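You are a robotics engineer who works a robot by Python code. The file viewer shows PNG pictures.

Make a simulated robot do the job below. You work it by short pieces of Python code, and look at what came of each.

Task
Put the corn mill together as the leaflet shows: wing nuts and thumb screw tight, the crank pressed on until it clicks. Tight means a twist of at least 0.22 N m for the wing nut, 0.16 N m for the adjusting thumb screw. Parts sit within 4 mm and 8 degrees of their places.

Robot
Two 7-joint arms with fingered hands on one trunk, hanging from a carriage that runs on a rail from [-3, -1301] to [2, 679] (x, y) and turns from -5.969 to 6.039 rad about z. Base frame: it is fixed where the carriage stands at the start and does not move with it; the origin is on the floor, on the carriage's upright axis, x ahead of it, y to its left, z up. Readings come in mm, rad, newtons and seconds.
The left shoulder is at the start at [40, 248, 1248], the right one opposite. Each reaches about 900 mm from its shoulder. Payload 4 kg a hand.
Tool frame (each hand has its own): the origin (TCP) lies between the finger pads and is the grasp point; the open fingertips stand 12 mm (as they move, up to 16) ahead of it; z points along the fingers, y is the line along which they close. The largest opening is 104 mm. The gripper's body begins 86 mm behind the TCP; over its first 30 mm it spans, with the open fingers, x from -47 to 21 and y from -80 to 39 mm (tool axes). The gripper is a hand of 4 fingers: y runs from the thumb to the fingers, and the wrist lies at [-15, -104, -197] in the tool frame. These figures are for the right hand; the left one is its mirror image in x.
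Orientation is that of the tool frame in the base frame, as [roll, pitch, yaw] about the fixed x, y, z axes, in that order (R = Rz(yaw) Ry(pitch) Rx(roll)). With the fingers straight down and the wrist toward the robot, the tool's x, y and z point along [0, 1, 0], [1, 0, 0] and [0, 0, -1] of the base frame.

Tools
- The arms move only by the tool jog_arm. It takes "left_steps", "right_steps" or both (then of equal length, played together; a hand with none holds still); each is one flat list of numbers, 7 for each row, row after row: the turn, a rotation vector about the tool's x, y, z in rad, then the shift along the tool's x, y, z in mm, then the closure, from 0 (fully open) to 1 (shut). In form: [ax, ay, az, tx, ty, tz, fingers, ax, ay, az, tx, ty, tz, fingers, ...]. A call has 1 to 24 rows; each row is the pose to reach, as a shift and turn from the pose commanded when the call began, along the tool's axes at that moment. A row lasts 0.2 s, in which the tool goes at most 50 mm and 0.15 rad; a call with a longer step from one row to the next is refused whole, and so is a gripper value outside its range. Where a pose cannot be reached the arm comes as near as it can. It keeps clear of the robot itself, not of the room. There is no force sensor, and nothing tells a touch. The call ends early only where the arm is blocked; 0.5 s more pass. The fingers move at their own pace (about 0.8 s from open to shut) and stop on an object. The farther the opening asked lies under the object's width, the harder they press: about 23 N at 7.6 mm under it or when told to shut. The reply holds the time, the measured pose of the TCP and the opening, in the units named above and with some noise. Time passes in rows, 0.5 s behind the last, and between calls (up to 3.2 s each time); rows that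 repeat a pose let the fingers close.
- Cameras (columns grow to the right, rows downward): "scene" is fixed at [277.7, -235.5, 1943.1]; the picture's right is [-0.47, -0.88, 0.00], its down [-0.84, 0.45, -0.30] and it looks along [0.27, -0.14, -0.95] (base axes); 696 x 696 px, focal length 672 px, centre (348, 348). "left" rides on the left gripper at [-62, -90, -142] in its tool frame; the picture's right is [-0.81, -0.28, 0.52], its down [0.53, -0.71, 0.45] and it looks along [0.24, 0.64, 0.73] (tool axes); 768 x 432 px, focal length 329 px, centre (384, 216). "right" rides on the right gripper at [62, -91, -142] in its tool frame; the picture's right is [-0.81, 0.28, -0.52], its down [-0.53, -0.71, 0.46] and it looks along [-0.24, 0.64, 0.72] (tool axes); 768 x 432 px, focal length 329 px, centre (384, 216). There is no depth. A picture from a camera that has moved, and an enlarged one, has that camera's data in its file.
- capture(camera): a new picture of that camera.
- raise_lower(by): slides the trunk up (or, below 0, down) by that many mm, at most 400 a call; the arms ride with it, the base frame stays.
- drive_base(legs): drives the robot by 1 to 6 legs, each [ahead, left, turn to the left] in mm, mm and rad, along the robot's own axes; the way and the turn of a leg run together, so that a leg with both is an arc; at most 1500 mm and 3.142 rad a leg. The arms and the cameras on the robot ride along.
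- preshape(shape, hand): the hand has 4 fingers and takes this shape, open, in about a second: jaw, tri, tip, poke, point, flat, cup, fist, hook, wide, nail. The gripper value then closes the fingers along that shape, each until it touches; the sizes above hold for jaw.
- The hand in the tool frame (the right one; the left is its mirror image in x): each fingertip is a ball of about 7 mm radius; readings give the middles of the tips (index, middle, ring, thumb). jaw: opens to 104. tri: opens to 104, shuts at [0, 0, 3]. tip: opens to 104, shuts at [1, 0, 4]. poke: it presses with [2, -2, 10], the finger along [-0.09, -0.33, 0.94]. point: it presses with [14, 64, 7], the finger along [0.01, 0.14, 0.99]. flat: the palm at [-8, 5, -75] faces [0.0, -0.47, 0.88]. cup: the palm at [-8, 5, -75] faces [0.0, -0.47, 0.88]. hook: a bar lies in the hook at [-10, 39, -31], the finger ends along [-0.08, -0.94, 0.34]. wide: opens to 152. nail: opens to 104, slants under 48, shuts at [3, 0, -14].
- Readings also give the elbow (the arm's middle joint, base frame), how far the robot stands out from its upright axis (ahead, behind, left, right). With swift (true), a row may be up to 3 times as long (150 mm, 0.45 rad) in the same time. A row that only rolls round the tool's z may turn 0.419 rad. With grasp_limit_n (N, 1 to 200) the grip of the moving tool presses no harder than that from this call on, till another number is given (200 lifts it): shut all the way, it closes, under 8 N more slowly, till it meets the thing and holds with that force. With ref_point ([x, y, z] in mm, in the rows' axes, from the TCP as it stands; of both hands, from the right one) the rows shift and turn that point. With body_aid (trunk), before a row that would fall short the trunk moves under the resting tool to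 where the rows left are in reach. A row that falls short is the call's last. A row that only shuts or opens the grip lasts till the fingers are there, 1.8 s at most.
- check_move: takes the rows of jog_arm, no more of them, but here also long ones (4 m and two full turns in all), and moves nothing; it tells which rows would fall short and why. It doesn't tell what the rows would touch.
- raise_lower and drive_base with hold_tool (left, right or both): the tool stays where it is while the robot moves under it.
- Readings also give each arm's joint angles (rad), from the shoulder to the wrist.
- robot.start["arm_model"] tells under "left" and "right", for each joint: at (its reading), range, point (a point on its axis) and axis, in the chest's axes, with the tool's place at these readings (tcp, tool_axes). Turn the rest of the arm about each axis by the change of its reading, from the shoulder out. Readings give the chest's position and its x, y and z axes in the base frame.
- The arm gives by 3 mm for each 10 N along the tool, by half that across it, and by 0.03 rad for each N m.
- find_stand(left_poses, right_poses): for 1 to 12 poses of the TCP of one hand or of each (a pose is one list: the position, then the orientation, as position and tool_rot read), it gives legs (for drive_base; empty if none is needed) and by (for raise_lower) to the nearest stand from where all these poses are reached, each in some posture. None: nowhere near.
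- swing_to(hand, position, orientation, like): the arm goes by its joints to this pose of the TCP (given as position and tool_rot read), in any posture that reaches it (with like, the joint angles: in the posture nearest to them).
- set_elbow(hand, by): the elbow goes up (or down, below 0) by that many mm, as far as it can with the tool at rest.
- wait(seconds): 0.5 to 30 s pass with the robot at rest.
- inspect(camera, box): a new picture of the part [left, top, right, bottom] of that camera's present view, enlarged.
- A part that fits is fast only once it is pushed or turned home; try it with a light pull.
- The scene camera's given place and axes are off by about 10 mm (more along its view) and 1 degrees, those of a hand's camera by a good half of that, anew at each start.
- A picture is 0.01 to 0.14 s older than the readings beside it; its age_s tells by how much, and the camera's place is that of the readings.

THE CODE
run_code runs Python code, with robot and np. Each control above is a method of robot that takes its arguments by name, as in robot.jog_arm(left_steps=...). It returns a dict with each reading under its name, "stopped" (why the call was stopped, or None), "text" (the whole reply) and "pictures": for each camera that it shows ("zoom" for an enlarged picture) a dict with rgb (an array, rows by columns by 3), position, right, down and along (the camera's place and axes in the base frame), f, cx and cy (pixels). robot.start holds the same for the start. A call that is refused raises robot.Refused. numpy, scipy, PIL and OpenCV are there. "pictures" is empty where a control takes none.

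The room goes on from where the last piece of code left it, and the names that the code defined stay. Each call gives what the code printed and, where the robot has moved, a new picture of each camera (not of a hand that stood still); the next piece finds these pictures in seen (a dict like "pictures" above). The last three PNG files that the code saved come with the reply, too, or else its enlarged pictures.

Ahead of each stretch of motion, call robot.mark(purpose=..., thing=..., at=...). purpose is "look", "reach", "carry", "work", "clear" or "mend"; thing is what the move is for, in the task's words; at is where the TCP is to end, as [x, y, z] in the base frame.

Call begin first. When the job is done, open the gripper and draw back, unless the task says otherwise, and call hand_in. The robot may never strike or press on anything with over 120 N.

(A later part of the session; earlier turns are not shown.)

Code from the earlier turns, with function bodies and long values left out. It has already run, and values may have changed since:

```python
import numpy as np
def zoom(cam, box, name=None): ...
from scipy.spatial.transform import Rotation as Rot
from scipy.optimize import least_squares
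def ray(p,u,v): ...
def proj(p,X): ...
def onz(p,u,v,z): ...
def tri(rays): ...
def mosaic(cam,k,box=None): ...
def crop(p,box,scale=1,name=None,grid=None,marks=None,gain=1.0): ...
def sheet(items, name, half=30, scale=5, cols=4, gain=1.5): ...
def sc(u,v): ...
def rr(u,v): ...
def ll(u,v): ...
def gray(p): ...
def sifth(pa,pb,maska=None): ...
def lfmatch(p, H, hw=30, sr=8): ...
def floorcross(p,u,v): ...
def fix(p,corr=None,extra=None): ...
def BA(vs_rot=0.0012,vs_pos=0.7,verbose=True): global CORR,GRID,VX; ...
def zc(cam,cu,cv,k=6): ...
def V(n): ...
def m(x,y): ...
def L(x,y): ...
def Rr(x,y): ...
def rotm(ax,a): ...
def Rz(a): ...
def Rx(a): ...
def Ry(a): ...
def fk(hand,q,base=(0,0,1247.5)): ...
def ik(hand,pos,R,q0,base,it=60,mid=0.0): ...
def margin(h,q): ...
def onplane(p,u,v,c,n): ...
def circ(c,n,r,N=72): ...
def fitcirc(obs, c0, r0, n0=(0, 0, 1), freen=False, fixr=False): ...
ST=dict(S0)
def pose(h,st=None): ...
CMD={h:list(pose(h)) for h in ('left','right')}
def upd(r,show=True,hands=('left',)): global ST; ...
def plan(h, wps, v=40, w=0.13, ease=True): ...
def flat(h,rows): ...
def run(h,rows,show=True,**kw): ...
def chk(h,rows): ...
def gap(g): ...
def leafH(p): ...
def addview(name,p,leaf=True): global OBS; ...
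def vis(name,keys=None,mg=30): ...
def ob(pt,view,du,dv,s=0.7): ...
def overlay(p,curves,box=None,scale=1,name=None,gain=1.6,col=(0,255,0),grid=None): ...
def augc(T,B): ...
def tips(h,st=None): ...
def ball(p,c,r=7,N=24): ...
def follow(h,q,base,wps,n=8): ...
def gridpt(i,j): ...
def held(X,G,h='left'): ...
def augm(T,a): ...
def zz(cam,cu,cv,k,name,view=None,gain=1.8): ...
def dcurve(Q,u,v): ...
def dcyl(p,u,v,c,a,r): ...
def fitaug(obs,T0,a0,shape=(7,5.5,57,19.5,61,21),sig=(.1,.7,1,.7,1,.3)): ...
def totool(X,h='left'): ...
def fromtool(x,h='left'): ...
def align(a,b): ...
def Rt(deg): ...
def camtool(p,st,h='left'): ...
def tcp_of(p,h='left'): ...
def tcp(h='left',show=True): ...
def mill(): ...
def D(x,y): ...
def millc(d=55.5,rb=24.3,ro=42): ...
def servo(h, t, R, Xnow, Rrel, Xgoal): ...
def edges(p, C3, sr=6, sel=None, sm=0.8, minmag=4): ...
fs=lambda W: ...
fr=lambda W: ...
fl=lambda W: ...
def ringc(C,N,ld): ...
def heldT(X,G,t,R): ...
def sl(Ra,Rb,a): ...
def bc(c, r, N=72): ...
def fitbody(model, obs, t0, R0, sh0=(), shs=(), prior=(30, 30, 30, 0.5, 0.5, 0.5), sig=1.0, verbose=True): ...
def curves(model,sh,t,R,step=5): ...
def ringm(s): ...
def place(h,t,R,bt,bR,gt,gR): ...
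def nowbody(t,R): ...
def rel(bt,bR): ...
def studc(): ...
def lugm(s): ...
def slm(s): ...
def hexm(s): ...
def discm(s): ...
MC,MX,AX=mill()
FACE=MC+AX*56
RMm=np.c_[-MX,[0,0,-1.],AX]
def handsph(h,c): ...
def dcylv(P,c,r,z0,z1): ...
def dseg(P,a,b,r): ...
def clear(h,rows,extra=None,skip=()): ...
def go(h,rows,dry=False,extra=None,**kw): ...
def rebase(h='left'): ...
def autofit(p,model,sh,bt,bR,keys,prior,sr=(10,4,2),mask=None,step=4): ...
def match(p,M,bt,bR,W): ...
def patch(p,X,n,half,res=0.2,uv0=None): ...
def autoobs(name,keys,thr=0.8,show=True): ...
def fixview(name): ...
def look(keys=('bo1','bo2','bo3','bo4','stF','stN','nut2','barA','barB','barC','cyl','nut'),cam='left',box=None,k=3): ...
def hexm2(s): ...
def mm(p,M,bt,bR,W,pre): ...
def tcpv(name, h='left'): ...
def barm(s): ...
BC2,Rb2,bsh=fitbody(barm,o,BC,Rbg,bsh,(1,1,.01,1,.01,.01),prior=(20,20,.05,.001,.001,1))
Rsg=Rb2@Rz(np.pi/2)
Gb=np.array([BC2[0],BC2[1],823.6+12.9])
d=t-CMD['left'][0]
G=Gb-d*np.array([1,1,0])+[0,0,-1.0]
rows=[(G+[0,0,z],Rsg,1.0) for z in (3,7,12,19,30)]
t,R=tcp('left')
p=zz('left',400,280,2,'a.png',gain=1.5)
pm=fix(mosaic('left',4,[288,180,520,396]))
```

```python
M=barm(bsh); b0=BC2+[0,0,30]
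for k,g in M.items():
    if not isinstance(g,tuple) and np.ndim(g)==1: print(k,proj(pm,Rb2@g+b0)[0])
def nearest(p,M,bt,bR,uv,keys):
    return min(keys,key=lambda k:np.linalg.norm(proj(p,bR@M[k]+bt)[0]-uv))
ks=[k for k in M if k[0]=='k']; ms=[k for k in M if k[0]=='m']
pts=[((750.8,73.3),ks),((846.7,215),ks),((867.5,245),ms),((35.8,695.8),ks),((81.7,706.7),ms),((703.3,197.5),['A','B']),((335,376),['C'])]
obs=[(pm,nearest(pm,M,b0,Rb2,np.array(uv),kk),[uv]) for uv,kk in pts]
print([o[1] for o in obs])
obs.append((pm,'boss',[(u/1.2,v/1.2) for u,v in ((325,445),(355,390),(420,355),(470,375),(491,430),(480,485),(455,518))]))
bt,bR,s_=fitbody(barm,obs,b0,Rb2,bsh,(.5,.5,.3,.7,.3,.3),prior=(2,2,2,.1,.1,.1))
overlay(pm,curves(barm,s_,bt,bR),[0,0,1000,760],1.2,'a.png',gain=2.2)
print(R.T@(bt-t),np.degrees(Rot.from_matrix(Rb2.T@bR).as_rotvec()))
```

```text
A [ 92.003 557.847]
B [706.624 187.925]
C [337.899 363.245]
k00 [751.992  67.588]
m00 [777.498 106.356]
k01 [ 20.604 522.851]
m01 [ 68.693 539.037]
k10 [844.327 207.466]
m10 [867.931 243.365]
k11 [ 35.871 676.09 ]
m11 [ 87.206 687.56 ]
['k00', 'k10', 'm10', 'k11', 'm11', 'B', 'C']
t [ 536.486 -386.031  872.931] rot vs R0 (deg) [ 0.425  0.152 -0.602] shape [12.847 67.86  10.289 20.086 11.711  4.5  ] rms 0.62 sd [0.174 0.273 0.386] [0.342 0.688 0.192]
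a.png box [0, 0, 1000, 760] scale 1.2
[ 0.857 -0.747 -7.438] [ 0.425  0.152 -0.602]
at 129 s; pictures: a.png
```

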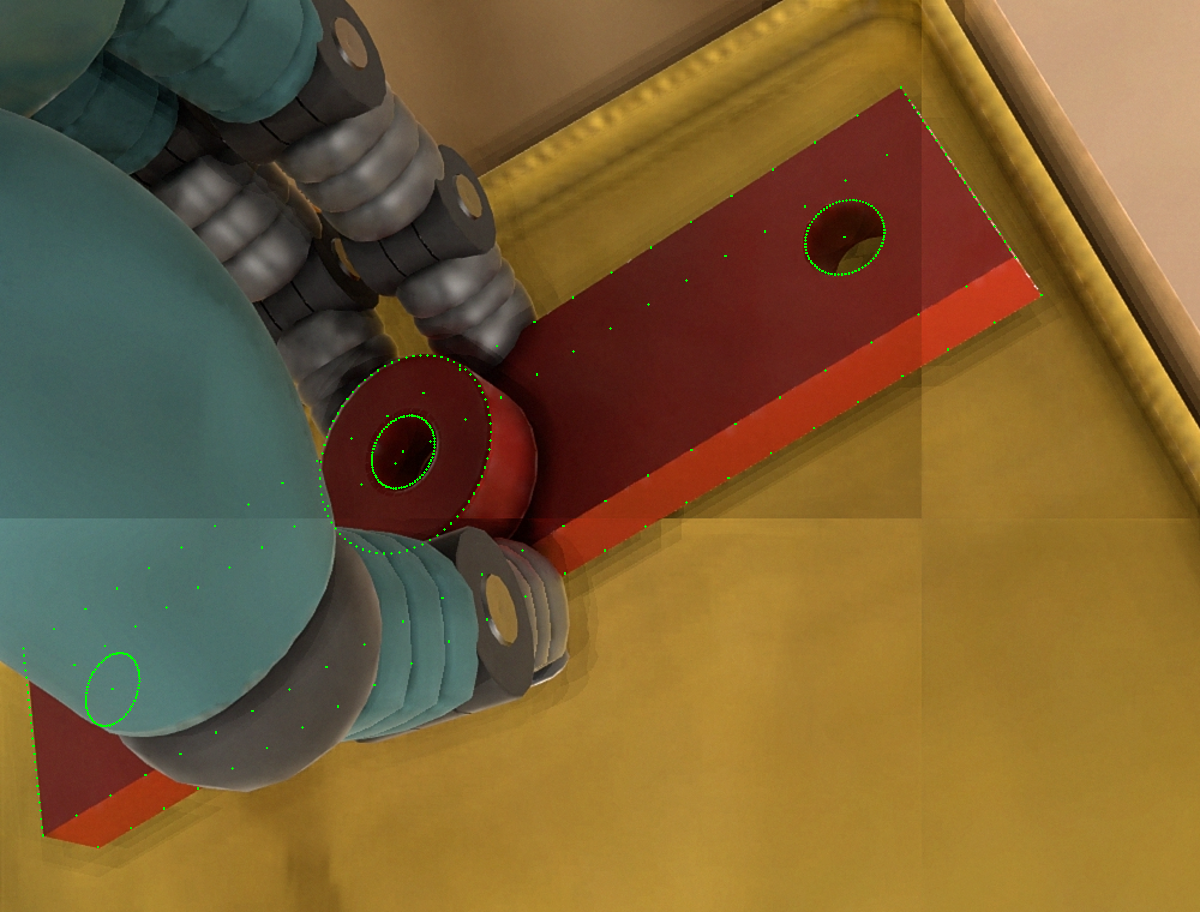

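```python
bsh=s_
INH=(R.T@(bt-t),R.T@bR)
RB=RMm@Rsg.T@Rb2; U,_,Vt=np.linalg.svd(RB); RB=U@Vt
print(RB)
Rg=RB@INH[1].T
bg=FACE-AX*(56+14+20)
tg=bg-Rg@INH[0]
print(tg,np.degrees(Rot.from_matrix(Rg@Rsg.T).as_rotvec()))
ext=np.array([[x,0,8,14] for x in (-58,-35,35,58)],float)
wps=[((537,-390,900),sl(Rsg,Rg,0.06),1.0),((552,-410,965),sl(Rsg,Rg,0.4),1.0),((590,-455,1003),sl(Rsg,Rg,0.85),1.0),(tg-AX*15,Rg,1.0),(tg,Rg,1.0)]
rows=plan('left',wps,v=35,w=0.13)
go('left',rows,dry=True,extra=ext)
print(follow('left',np.array(ST['left_joint angles']),(-400.5,-0.3925,1244),[(w[0],w[1]) for w in wps]))
```

```text
[[-0.    -1.    -0.003]
 [ 0.     0.003 -1.   ]
 [ 1.    -0.    -0.   ]]
[ 614.747 -501.31  1004.229] [ -4.15  124.645 124.667]
25 rows; every row is in reach ; near: {'hopper': (15, 2, 20), 'table': (32, 1, 20), 'studF': (0, 25, 17), 'studN': (0, 25, 20)}
(array([ 0.761,  0.891, -0.85 ,  1.66 ,  1.717, -0.916,  2.323]), np.float64(0.0), np.float64(0.68))
at 129 s; pictures: scene
```

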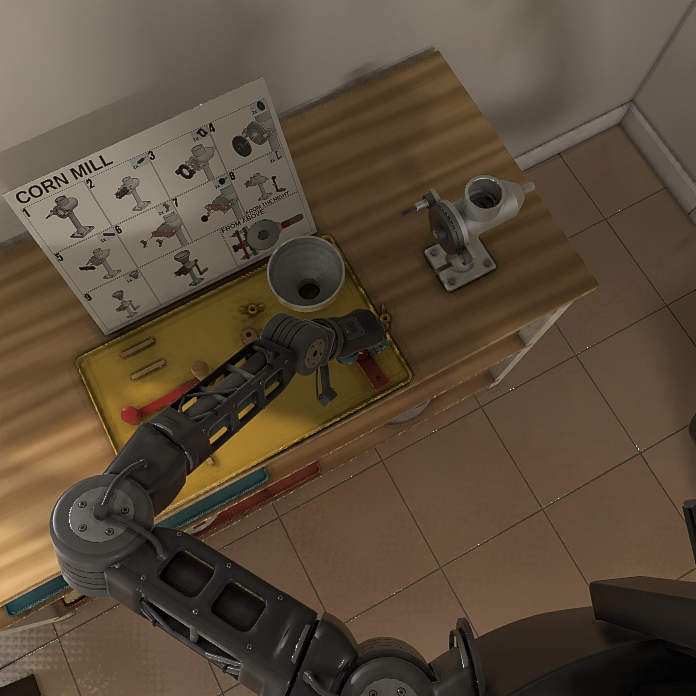

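```python
robot.mark(purpose='carry',thing='red bar',at=[round(float(v),1) for v in tg])
rows=plan('left',wps,v=37,w=0.133); print(len(rows))
if len(rows)>24: rows=plan('left',wps,v=40,w=0.134)
r=go('left',rows,extra=ext)
t,R=tcp('left'); bt,bR=nowbody(t,R); rel(bt,bR)
pm=fix(mosaic('left',4,[288,180,520,396]))
stud=[circ(MC+s*54*MX,AX,4,24) for s in(-1,1)]+[circ(FACE-30*AX+s*54*MX,AX,6,24) for s in(-1,1)]
overlay(pm,curves(barm,bsh,bt,bR)+stud,[0,0,1000,760],1.2,'a.png',gain=2.2)
ps=fix(zc('scene',425,232,8)); overlay(ps,curves(barm,bsh,bt,bR)+stud,[0,0,696,696],1.3,'b.png')
```

```text
24
24 rows; every row is in reach ; near: {'hopper': (15, 2, 20), 'table': (33, 1, 20), 'studF': (0, 24, 17), 'studN': (0, 24, 20)}
t 133.7 stopped None
left [ 614.2 -503.2 1004.2] dev [-0.547 -1.89  -0.029] rotdev [ 0.001  0.002 -0.002] gap 18.3 
 q [1.602, 0.969, -1.981, 1.649, 2.475, -0.51, 1.957] elbow [418.5, -34.5, 1241.1] 
 tips [[-7.6, 17.8, 3.6], [9.7, 16.1, 3.2], [24.4, -3.7, -65.6], [-0.4, -18.3, 3.1]]
base [1.5, -400.0, -0.397] [-1.1, -400.6, 1246.4]
tcp [ 614.247 -503.03  1003.54 ] dev [-0.5   -1.72  -0.689] rotdev [ 0.001  0.004 -0.003]
body vs mill [  0.469   0.679 -88.281] [ -0.182   0.096 -90.217]
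a.png box [0, 0, 1000, 760] scale 1.2
b.png box [0, 0, 696, 696] scale 1.3
at 134 s; pictures: scene, left, a.png, b.png
```

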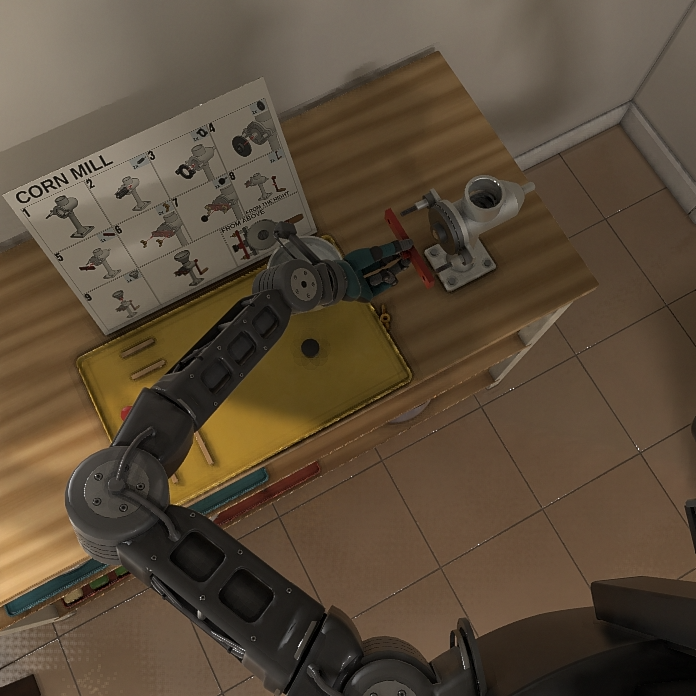

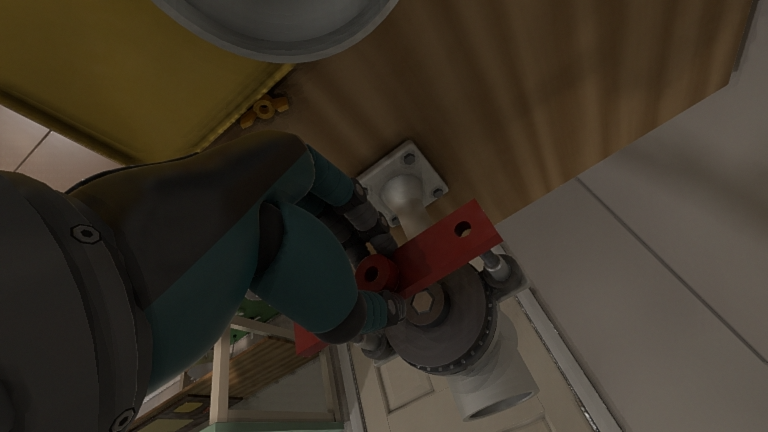

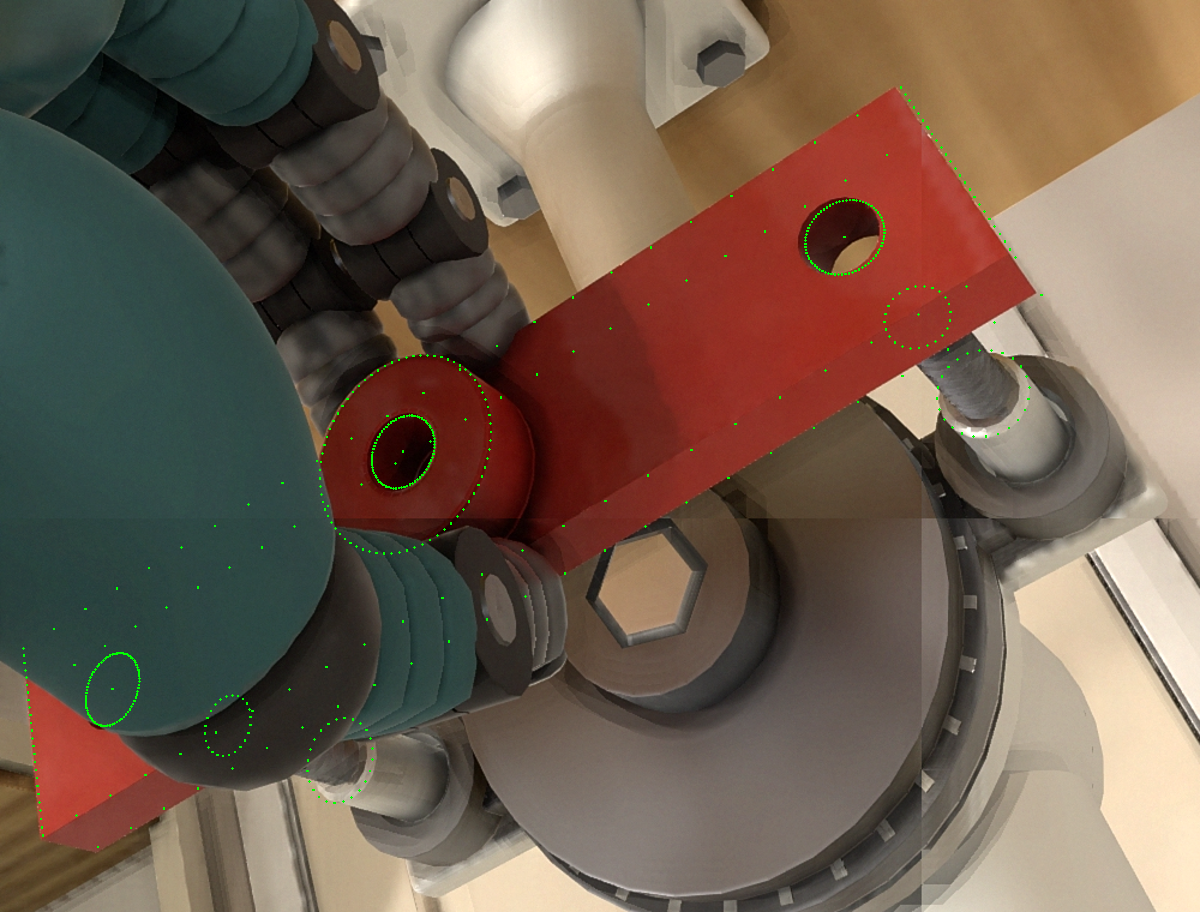

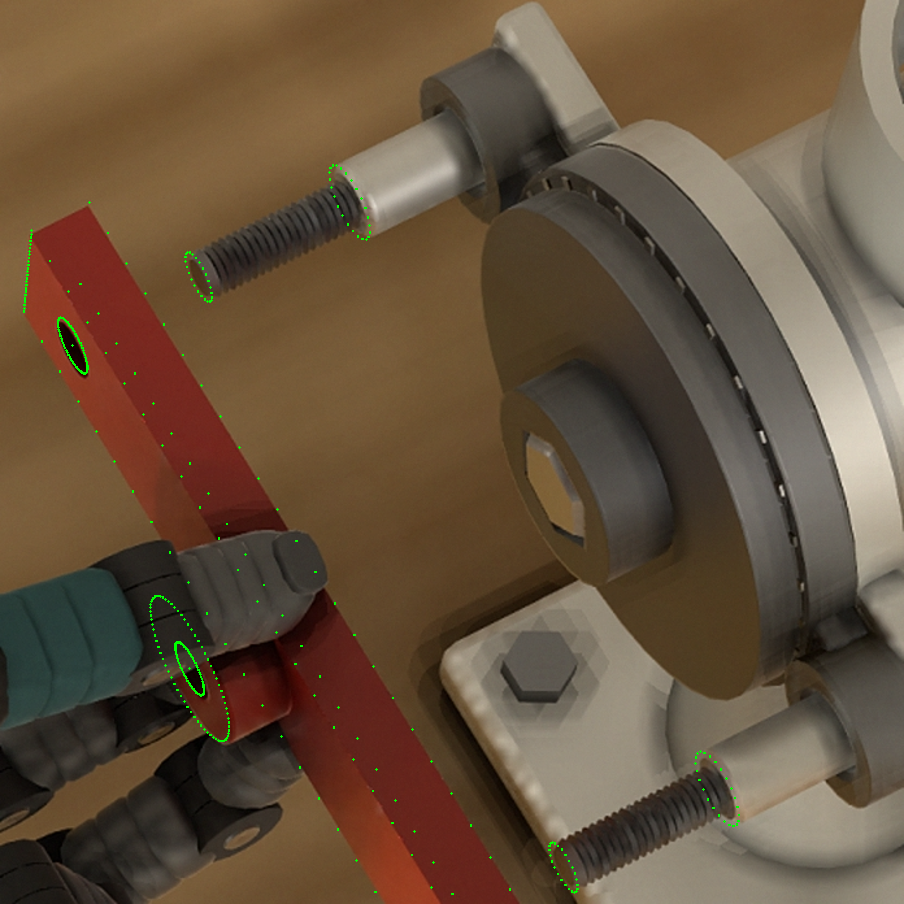

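```python
ps2=fix(zc('scene',432,272,8))
overlay(ps2,curves(barm,bsh,bt,bR)+stud,[0,0,696,696],1.4,'a.png',grid=50)
pf=fix(zc('left',492,262,8)); overlay(pf,curves(barm,bsh,bt,bR)+stud,[0,0,768,432],1.5,'b.png',gain=1.6,grid=50)
pn=fix(zc('left',362,340,8)); overlay(pn,curves(barm,bsh,bt,bR)+stud,[0,0,768,432],1.5,'c.png',gain=1.6,grid=50)
```

```text
a.png box [0, 0, 696, 696] scale 1.4
b.png box [0, 0, 768, 432] scale 1.5
c.png box [0, 0, 768, 432] scale 1.5
at 134 s; pictures: a.png, b.png, c.png
```

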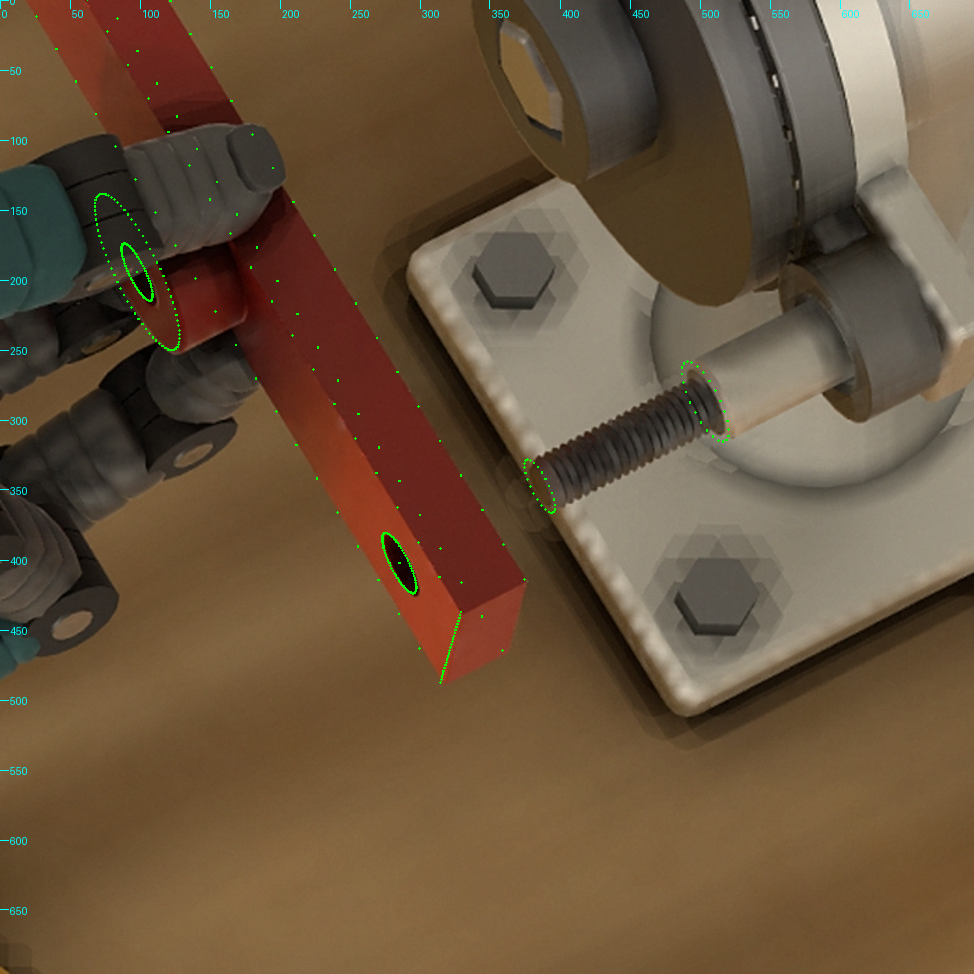

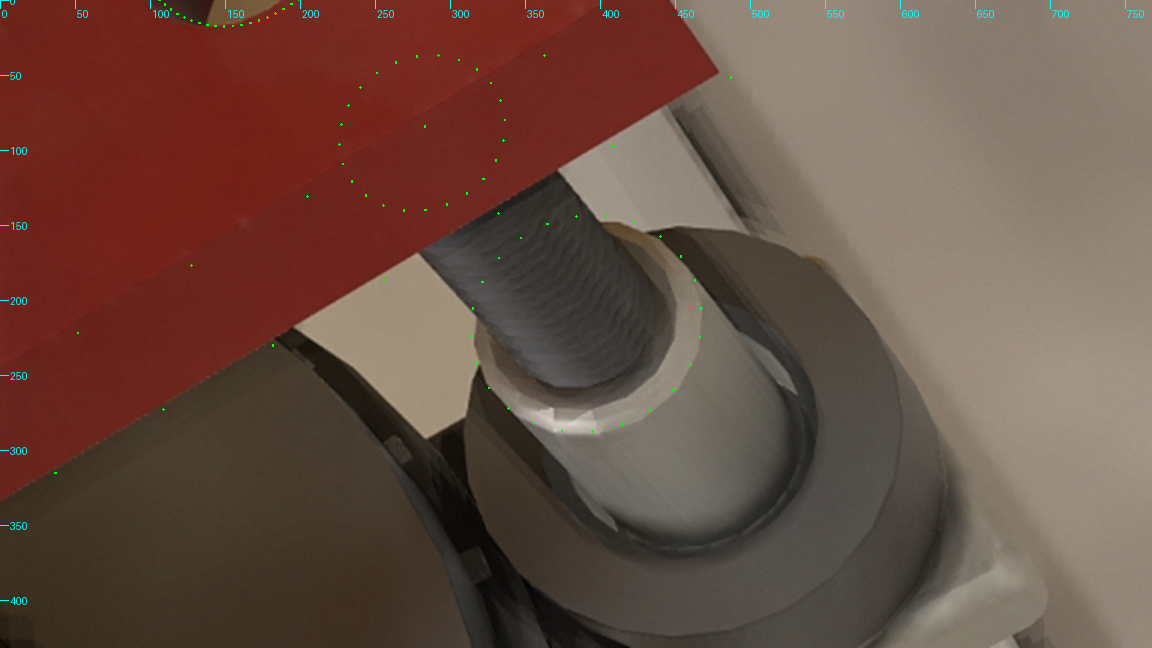

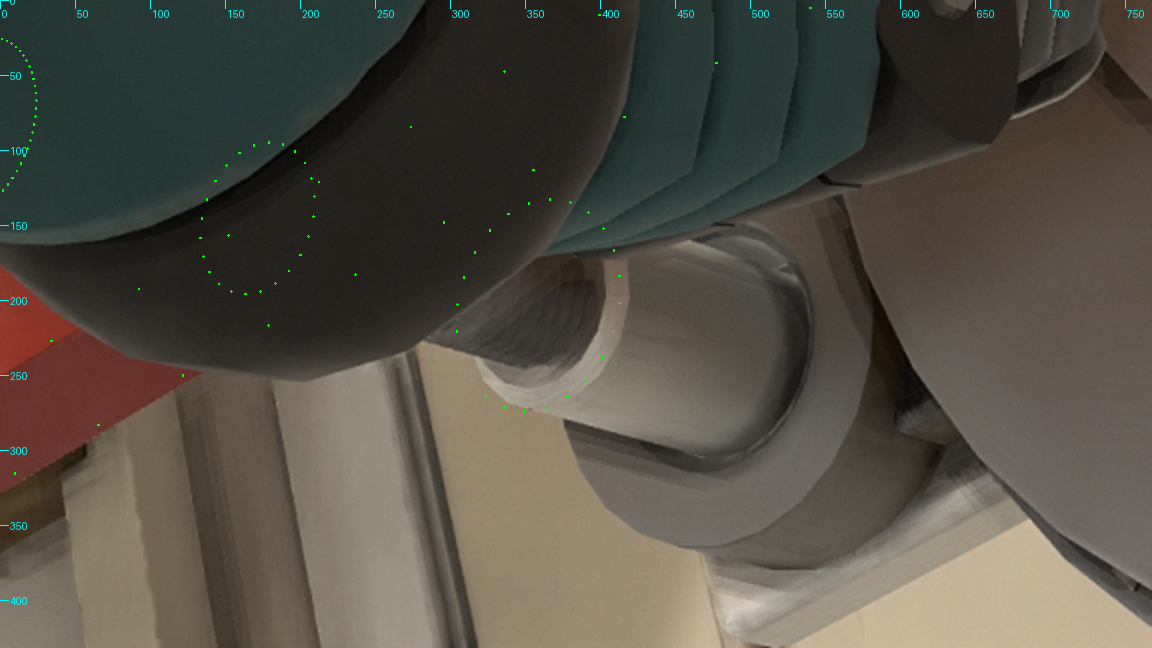

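```python
M=barm(bsh)
def mk(p,lst,s,bt,bR): return [(p,nearest(p,M,bt,bR,np.array(uv)/s,kk),[tuple(np.array(uv)/s)]) for uv,kk in lst]
obs=mk(pm,[((897,87),ks),((1011,254),ks),((1036,292),ms),((41,837),ks),((96,851),ms),((840,236),['A','B']),((400,452),['C'])],1.2,bt,bR)
obs+=mk(ps,[((33,232),ks),((89,207),ms),((74,347),['A','B'])],1.3,bt,bR)
obs+=mk(ps2,[((463,614),ks),((527,581),ms),((443,685),ks),((400,565),['A','B'])],1.4,bt,bR)
print([o[1] for o in obs])
bt2,bR2,_=fitbody(barm,obs,bt,bR,bsh,(.1,.1,.1,.1,.1,.1),prior=(2,2,2,.1,.1,.1))
rel(bt2,bR2)
for k in 'AB': print(k,(bR2@(M[k]+[0,0,10])+bt2-FACE)@RMm)
print(R.T@(bt2-t))
```

```text
['k00', 'k10', 'm10', 'k11', 'm11', 'B', 'C', 'k10', 'm10', 'B', 'k11', 'm11', 'k01', 'A']
t [ 613.145 -495.608 1004.102] rot vs R0 (deg) [-0.001  0.132 -0.296] shape [12.808 67.928 10.315 20.063 11.711  4.5  ] rms 0.52 sd [0.051 0.116 0.127] [0.074 0.369 0.08 ]
body vs mill [  0.819   0.869 -88.253] [ -0.079   0.2   -90.513]
A [ 54.879   0.358 -68.132]
B [-53.116   1.325 -67.796]
[ 1.209 -0.559 -7.406]
at 134 s; pictures: none, as the robot has not moved
```

```python
INH=(R.T@(bt2-t),R.T@bR2)
pg,Rg2=place('left',t,R,bt2,bR2,FACE-AX*(56+20+2.5),RB)
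robot.mark(purpose='carry',thing='red bar',at=[round(float(v),1) for v in pg+AX*28])
p0=CMD['left'][0]; lat=(pg-p0)-((pg-p0)@AX)*AX
rows=[(p0+lat+AX*((pg-p0)@AX)*a,Rg2,1.0) for a in(0.5,1.0)]
r=go('left',rows)
t,R=tcp('left'); bt,bR=nowbody(t,R); rel(bt,bR)
pm=fix(mosaic('left',4,[288,180,520,396]))
overlay(pm,curves(barm,bsh,bt,bR)+stud,[0,0,1000,760],1.2,'a.png',gain=2.2)
ps=fix(zc('scene',425,232,8)); overlay(ps,curves(barm,bsh,bt,bR)+stud,[0,0,696,696],1.3,'b.png')
ps2=fix(zc('scene',432,272,8)); overlay(ps2,curves(barm,bsh,bt,bR)+stud,[0,0,696,696],1.3,'c.png')
```

```text
2 rows; every row is in reach ; near: {'hopper': (33, 1, 9), 'studF': (34, 2, 4)}
t 134.5 stopped None
left [ 617.1 -510.7 1004.7] dev [ 1.535  0.361 -0.399] rotdev [ 0.003 -0.001  0.002] gap 18.3 
 q [1.613, 0.944, -1.991, 1.644, 2.457, -0.485, 1.984] elbow [424.3, -40.3, 1242.8] 
 tips [[-7.6, 17.8, 3.6], [9.7, 16.1, 3.2], [24.4, -3.7, -65.6], [-0.4, -18.3, 3.1]]
base [1.5, -399.9, -0.397] [-1.1, -400.5, 1246.4]
tcp [ 617.522 -511.105 1005.328] dev [ 1.957 -0.044  0.229] rotdev [ 0.004 -0.     0.003]
body vs mill [ -2.405  -0.935 -80.174] [  0.137  -0.4   -89.766]
a.png box [0, 0, 1000, 760] scale 1.2
b.png box [0, 0, 696, 696] scale 1.3
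c.png box [0, 0, 696, 696] scale 1.3
at 135 s; pictures: scene, left, a.png, b.png, c.png
```

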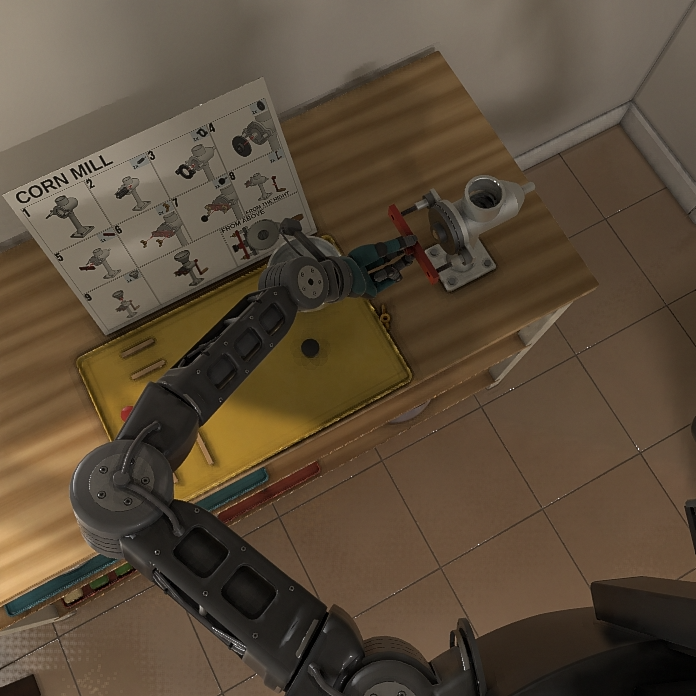

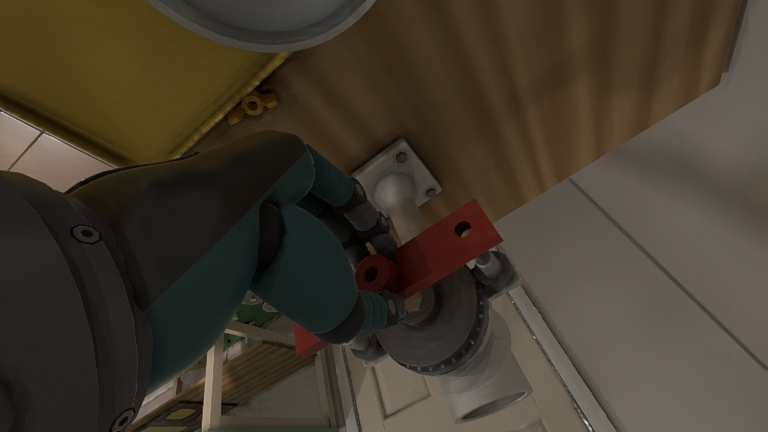

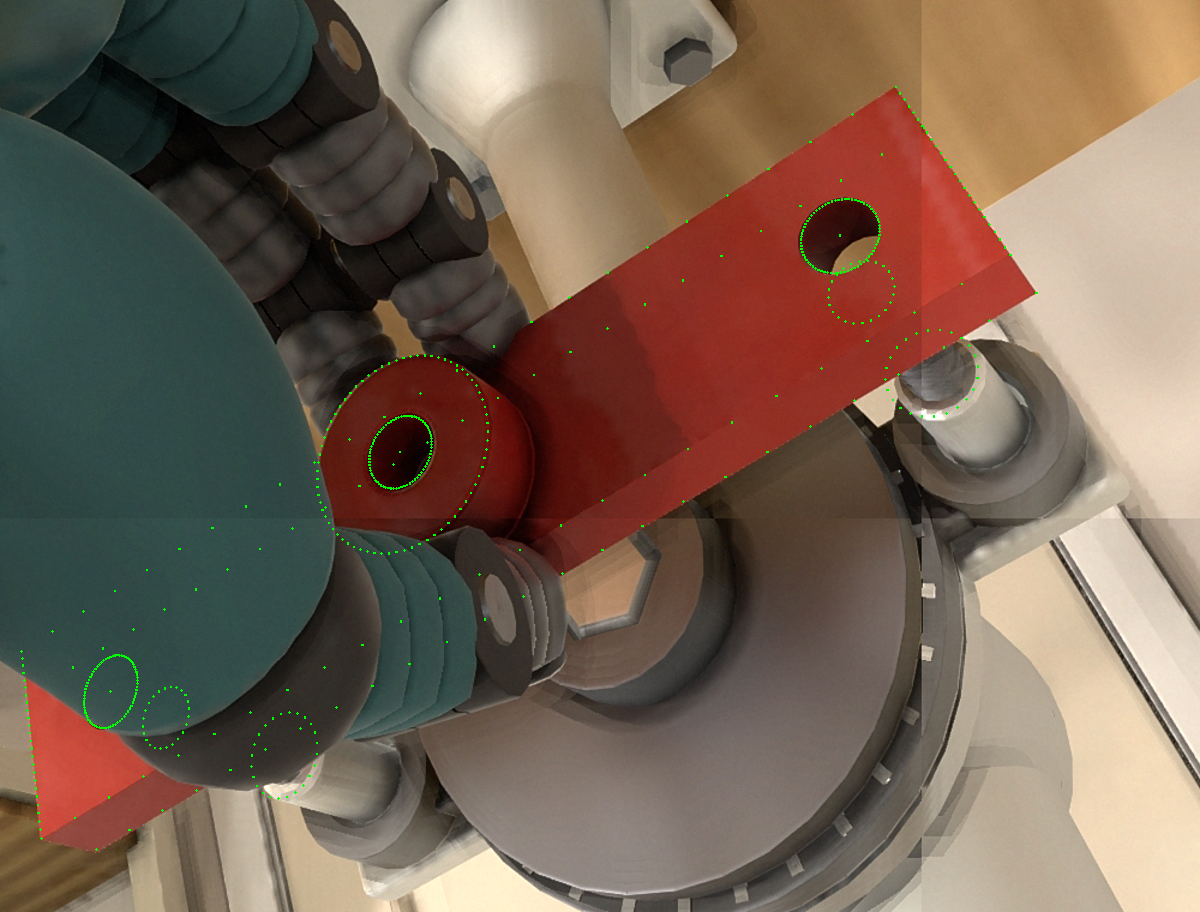

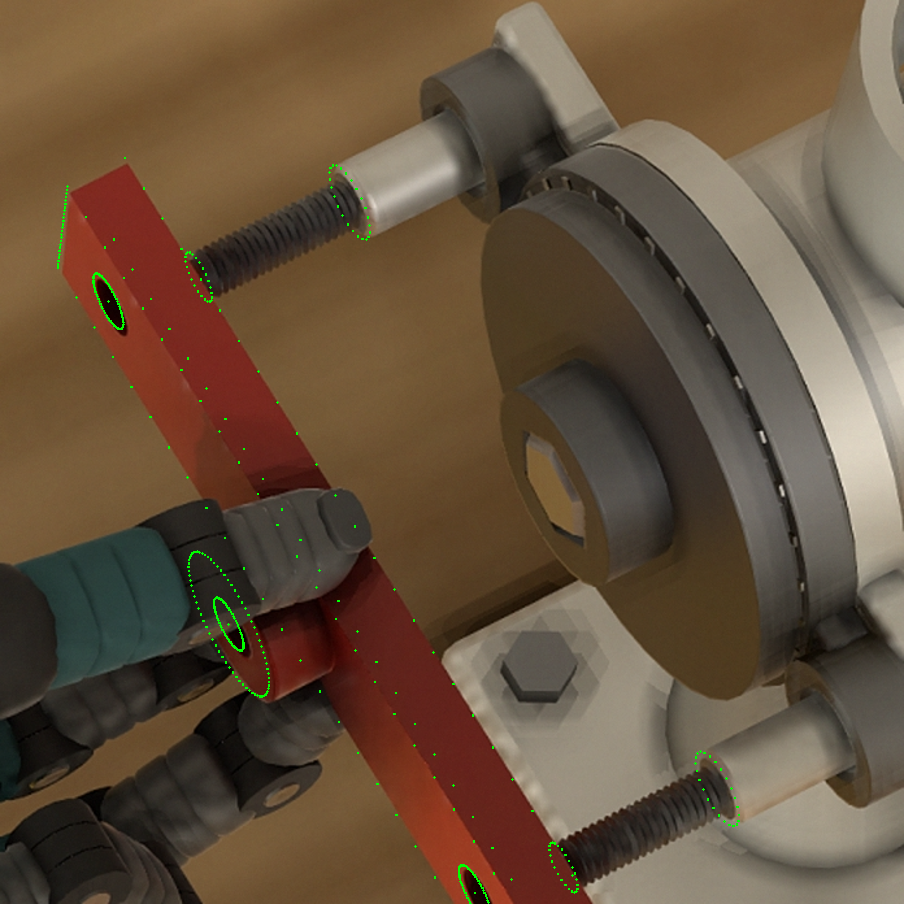

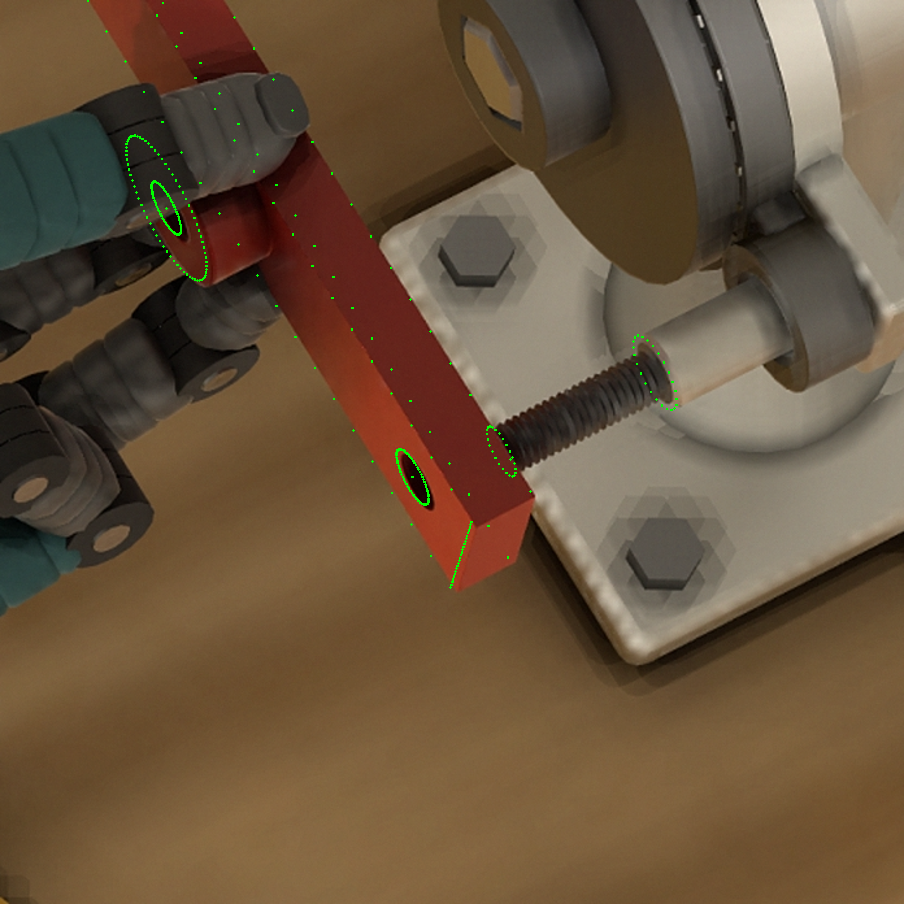

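```python
def movecam(p,t,x):
    Rd=Rot.from_rotvec(x[3:6]).as_matrix(); q=dict(p); q['position']=t+x[:3]+Rd@(p['position']-t)
    for k in('right','down','along'): q[k]=Rd@p[k]
    return q
def _res(p,g,W):
    if np.ndim(g)==1: return [e for w in W for e in proj(p,g)[0]-w]
    Q=proj(p,g); return [dcurve(Q,u,v) for u,v in W]
def handfit(t,R,world,held,prior=(1.2,1.2,1.2,.004,.004,.004)):
    # world: (hand-camera picture, fixed curve or point, image points); held: (fixed picture, curve or point as now believed, image points)
    def f(x):
        Rd=Rot.from_rotvec(x[3:6]).as_matrix(); out=[]
        for p,g,W in world: out+=_res(movecam(p,t,x),g,W)
        for p,g,W in held: out+=_res(p,(g-t)@Rd.T+t+x[:3],W)
        return np.r_[np.array(out)/1.2,x/np.array(prior)]
    s=least_squares(f,np.zeros(6),loss='soft_l1',f_scale=1.5,x_scale=[1,1,1,.01,.01,.01]); x=s.x
    print('hand delta',x[:3],np.degrees(x[3:]),'rms',np.sqrt((s.fun**2).mean()).round(2),'sd',np.sqrt(np.diag(np.linalg.inv(s.jac.T@s.jac)))[:3])
    return t+x[:3],Rot.from_rotvec(x[3:6]).as_matrix()@R,x
# fixed features, learned in the last well-measured view
pf0,pn0=pf,pn
pf=fix(zc('left',486,262,8)); pn=fix(zc('left',358,340,8))
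overlay(pf,stud,[0,0,768,432],1.5,'b.png',gain=1.6,grid=50);overlay(pn,stud,[0,0,768,432],1.5,'c.png',gain=1.6,grid=50)
```

```text
b.png box [0, 0, 768, 432] scale 1.5
c.png box [0, 0, 768, 432] scale 1.5
at 135 s; pictures: b.png, c.png
```

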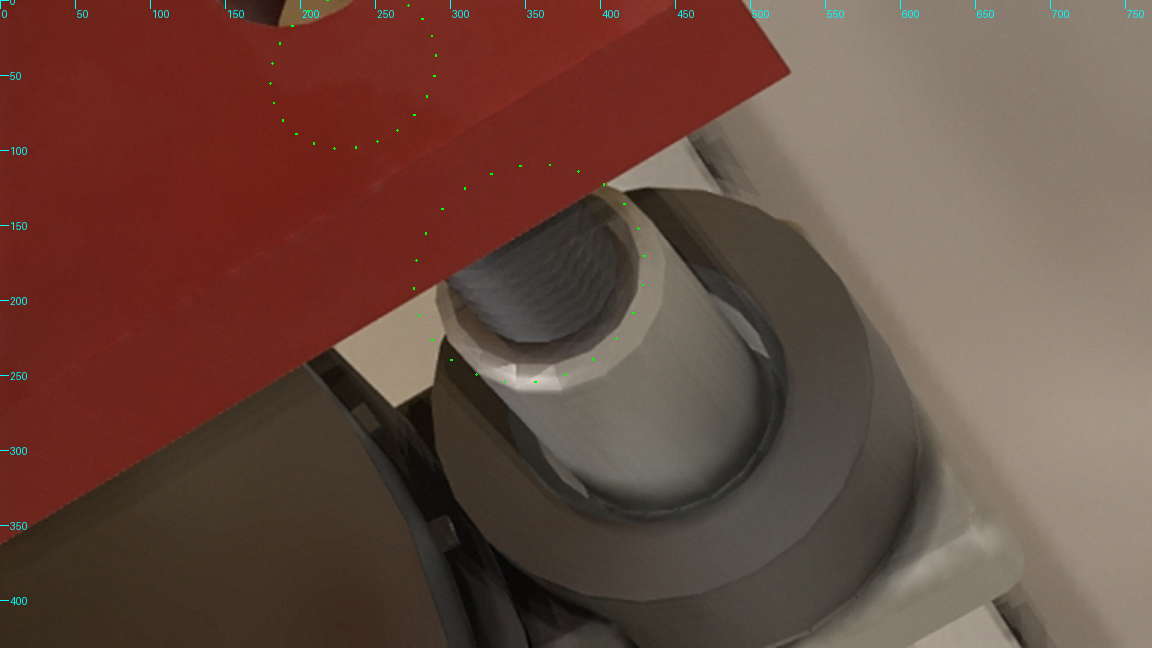

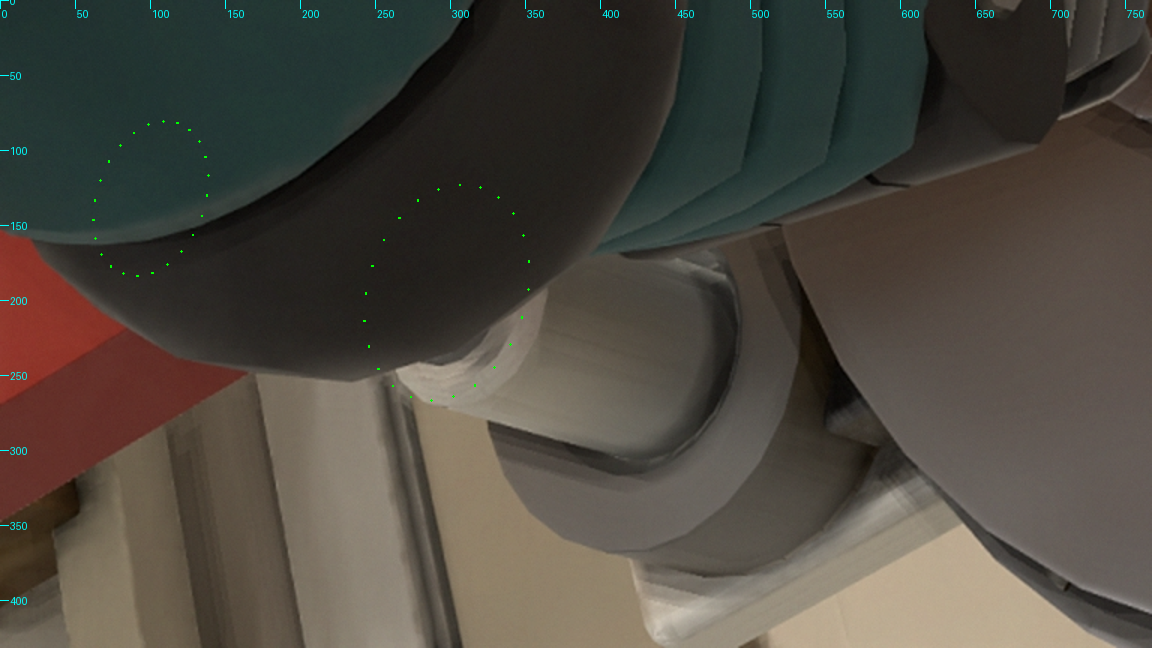

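```python
S=lambda L,s:[(u/s,v/s) for u,v in L]
cF=circ(FACE-29.2*AX+54*MX,AX,6,180); cN=circ(FACE-29.2*AX-54*MX,AX,6,180)
world=[(pf,cF,S([(437,300),(450,340),(480,372),(520,390),(565,390),(610,368),(647,325),(665,270),(655,225),(625,192)],1.5)),
       (pn,cN,S([(548,290),(540,335),(515,375),(480,400),(440,406),(408,393),(395,372)],1.5))]
def heldobs(lst,bt,bR): return [(p,bR@M[k]+bt,W) for p,k,W in lst]
held=heldobs(mk(ps,[((71,193),ks),((128,164),ms),((112,307),['A','B'])],1.3,bt,bR)+mk(ps2,[((478,526),ks),((535,497),ms),((457,592),ks),((417,482),['A','B'])],1.3,bt,bR),bt,bR)
t2,R2,x=handfit(t,R,world,held)
bt2,bR2=nowbody(t2,R2); rel(bt2,bR2)
for k in 'AB': print(k,(bR2@(M[k]+[0,0,10])+bt2-FACE)@RMm)
print('dev',t2-CMD['left'][0])
```

```text
hand delta [-0.769 -0.215 -0.61 ] [ 0.062 -0.057  0.07 ] rms 0.9 sd [0.065 0.109 0.173]
body vs mill [ -1.627  -0.332 -79.955] [  0.143  -0.504 -89.709]
A [ 52.225   0.024 -59.279]
B [-55.771  -0.526 -60.054]
dev [ 1.188 -0.259 -0.381]
at 135 s; pictures: none, as the robot has not moved
```

```python
pg,Rg2=place('left',t2,R2,bt2,bR2,FACE-AX*(56+20-3),RB)
p0=CMD['left'][0]; lat=(pg-p0)-((pg-p0)@AX)*AX; print(lat,(pg-p0)@AX)
rows=[(p0+lat*0.9+AX*((pg-p0)@AX)*a,Rg2,1.0) for a in(0.2,0.45,0.7,1.0)]
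r=go('left',rows)
def barpics():
    global t,R,bt,bR,pm,ps,ps2,pf,pn
    t,R=tcp('left'); bt,bR=nowbody(t,R); rel(bt,bR)
    pm=fix(mosaic('left',4,[288,180,520,396]))
    overlay(pm,curves(barm,bsh,bt,bR)+stud,[0,0,1000,760],1.2,'a.png',gain=2.2)
    ps=fix(zc('scene',425,232,8)); overlay(ps,curves(barm,bsh,bt,bR)+stud,[0,0,696,696],1.3,'b.png')
    ps2=fix(zc('scene',432,272,8)); overlay(ps2,curves(barm,bsh,bt,bR)+stud,[0,0,696,696],1.3,'c.png')
barpics()
```

```text
[-1.684  0.005 -0.308] 6.965310137029621
4 rows; every row is in reach ; near: {'studF': (34, 4, 4), 'studN': (33, 4, 5)}
t 135.7 stopped None
left [ 613.5 -519.2 1005.3] dev [-0.53  -1.178  0.478] rotdev [ 0.    -0.004  0.001] gap 18.3 
 q [1.599, 0.927, -1.977, 1.635, 2.464, -0.485, 1.981] elbow [423.0, -45.4, 1239.1] 
 tips [[-7.6, 17.8, 3.6], [9.7, 16.1, 3.2], [24.4, -3.7, -65.6], [-0.4, -18.3, 3.1]]
base [1.5, -399.9, -0.397] [-1.0, -400.5, 1246.4]
tcp [ 614.909 -519.716 1005.384] dev [ 0.88  -1.693  0.562] rotdev [ 0.001 -0.001  0.002]
body vs mill [  0.117  -0.946 -71.57 ] [  0.068   0.29  -90.028]
a.png box [0, 0, 1000, 760] scale 1.2
b.png box [0, 0, 696, 696] scale 1.3
c.png box [0, 0, 696, 696] scale 1.3
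at 136 s; pictures: scene, left, a.png, b.png, c.png
```

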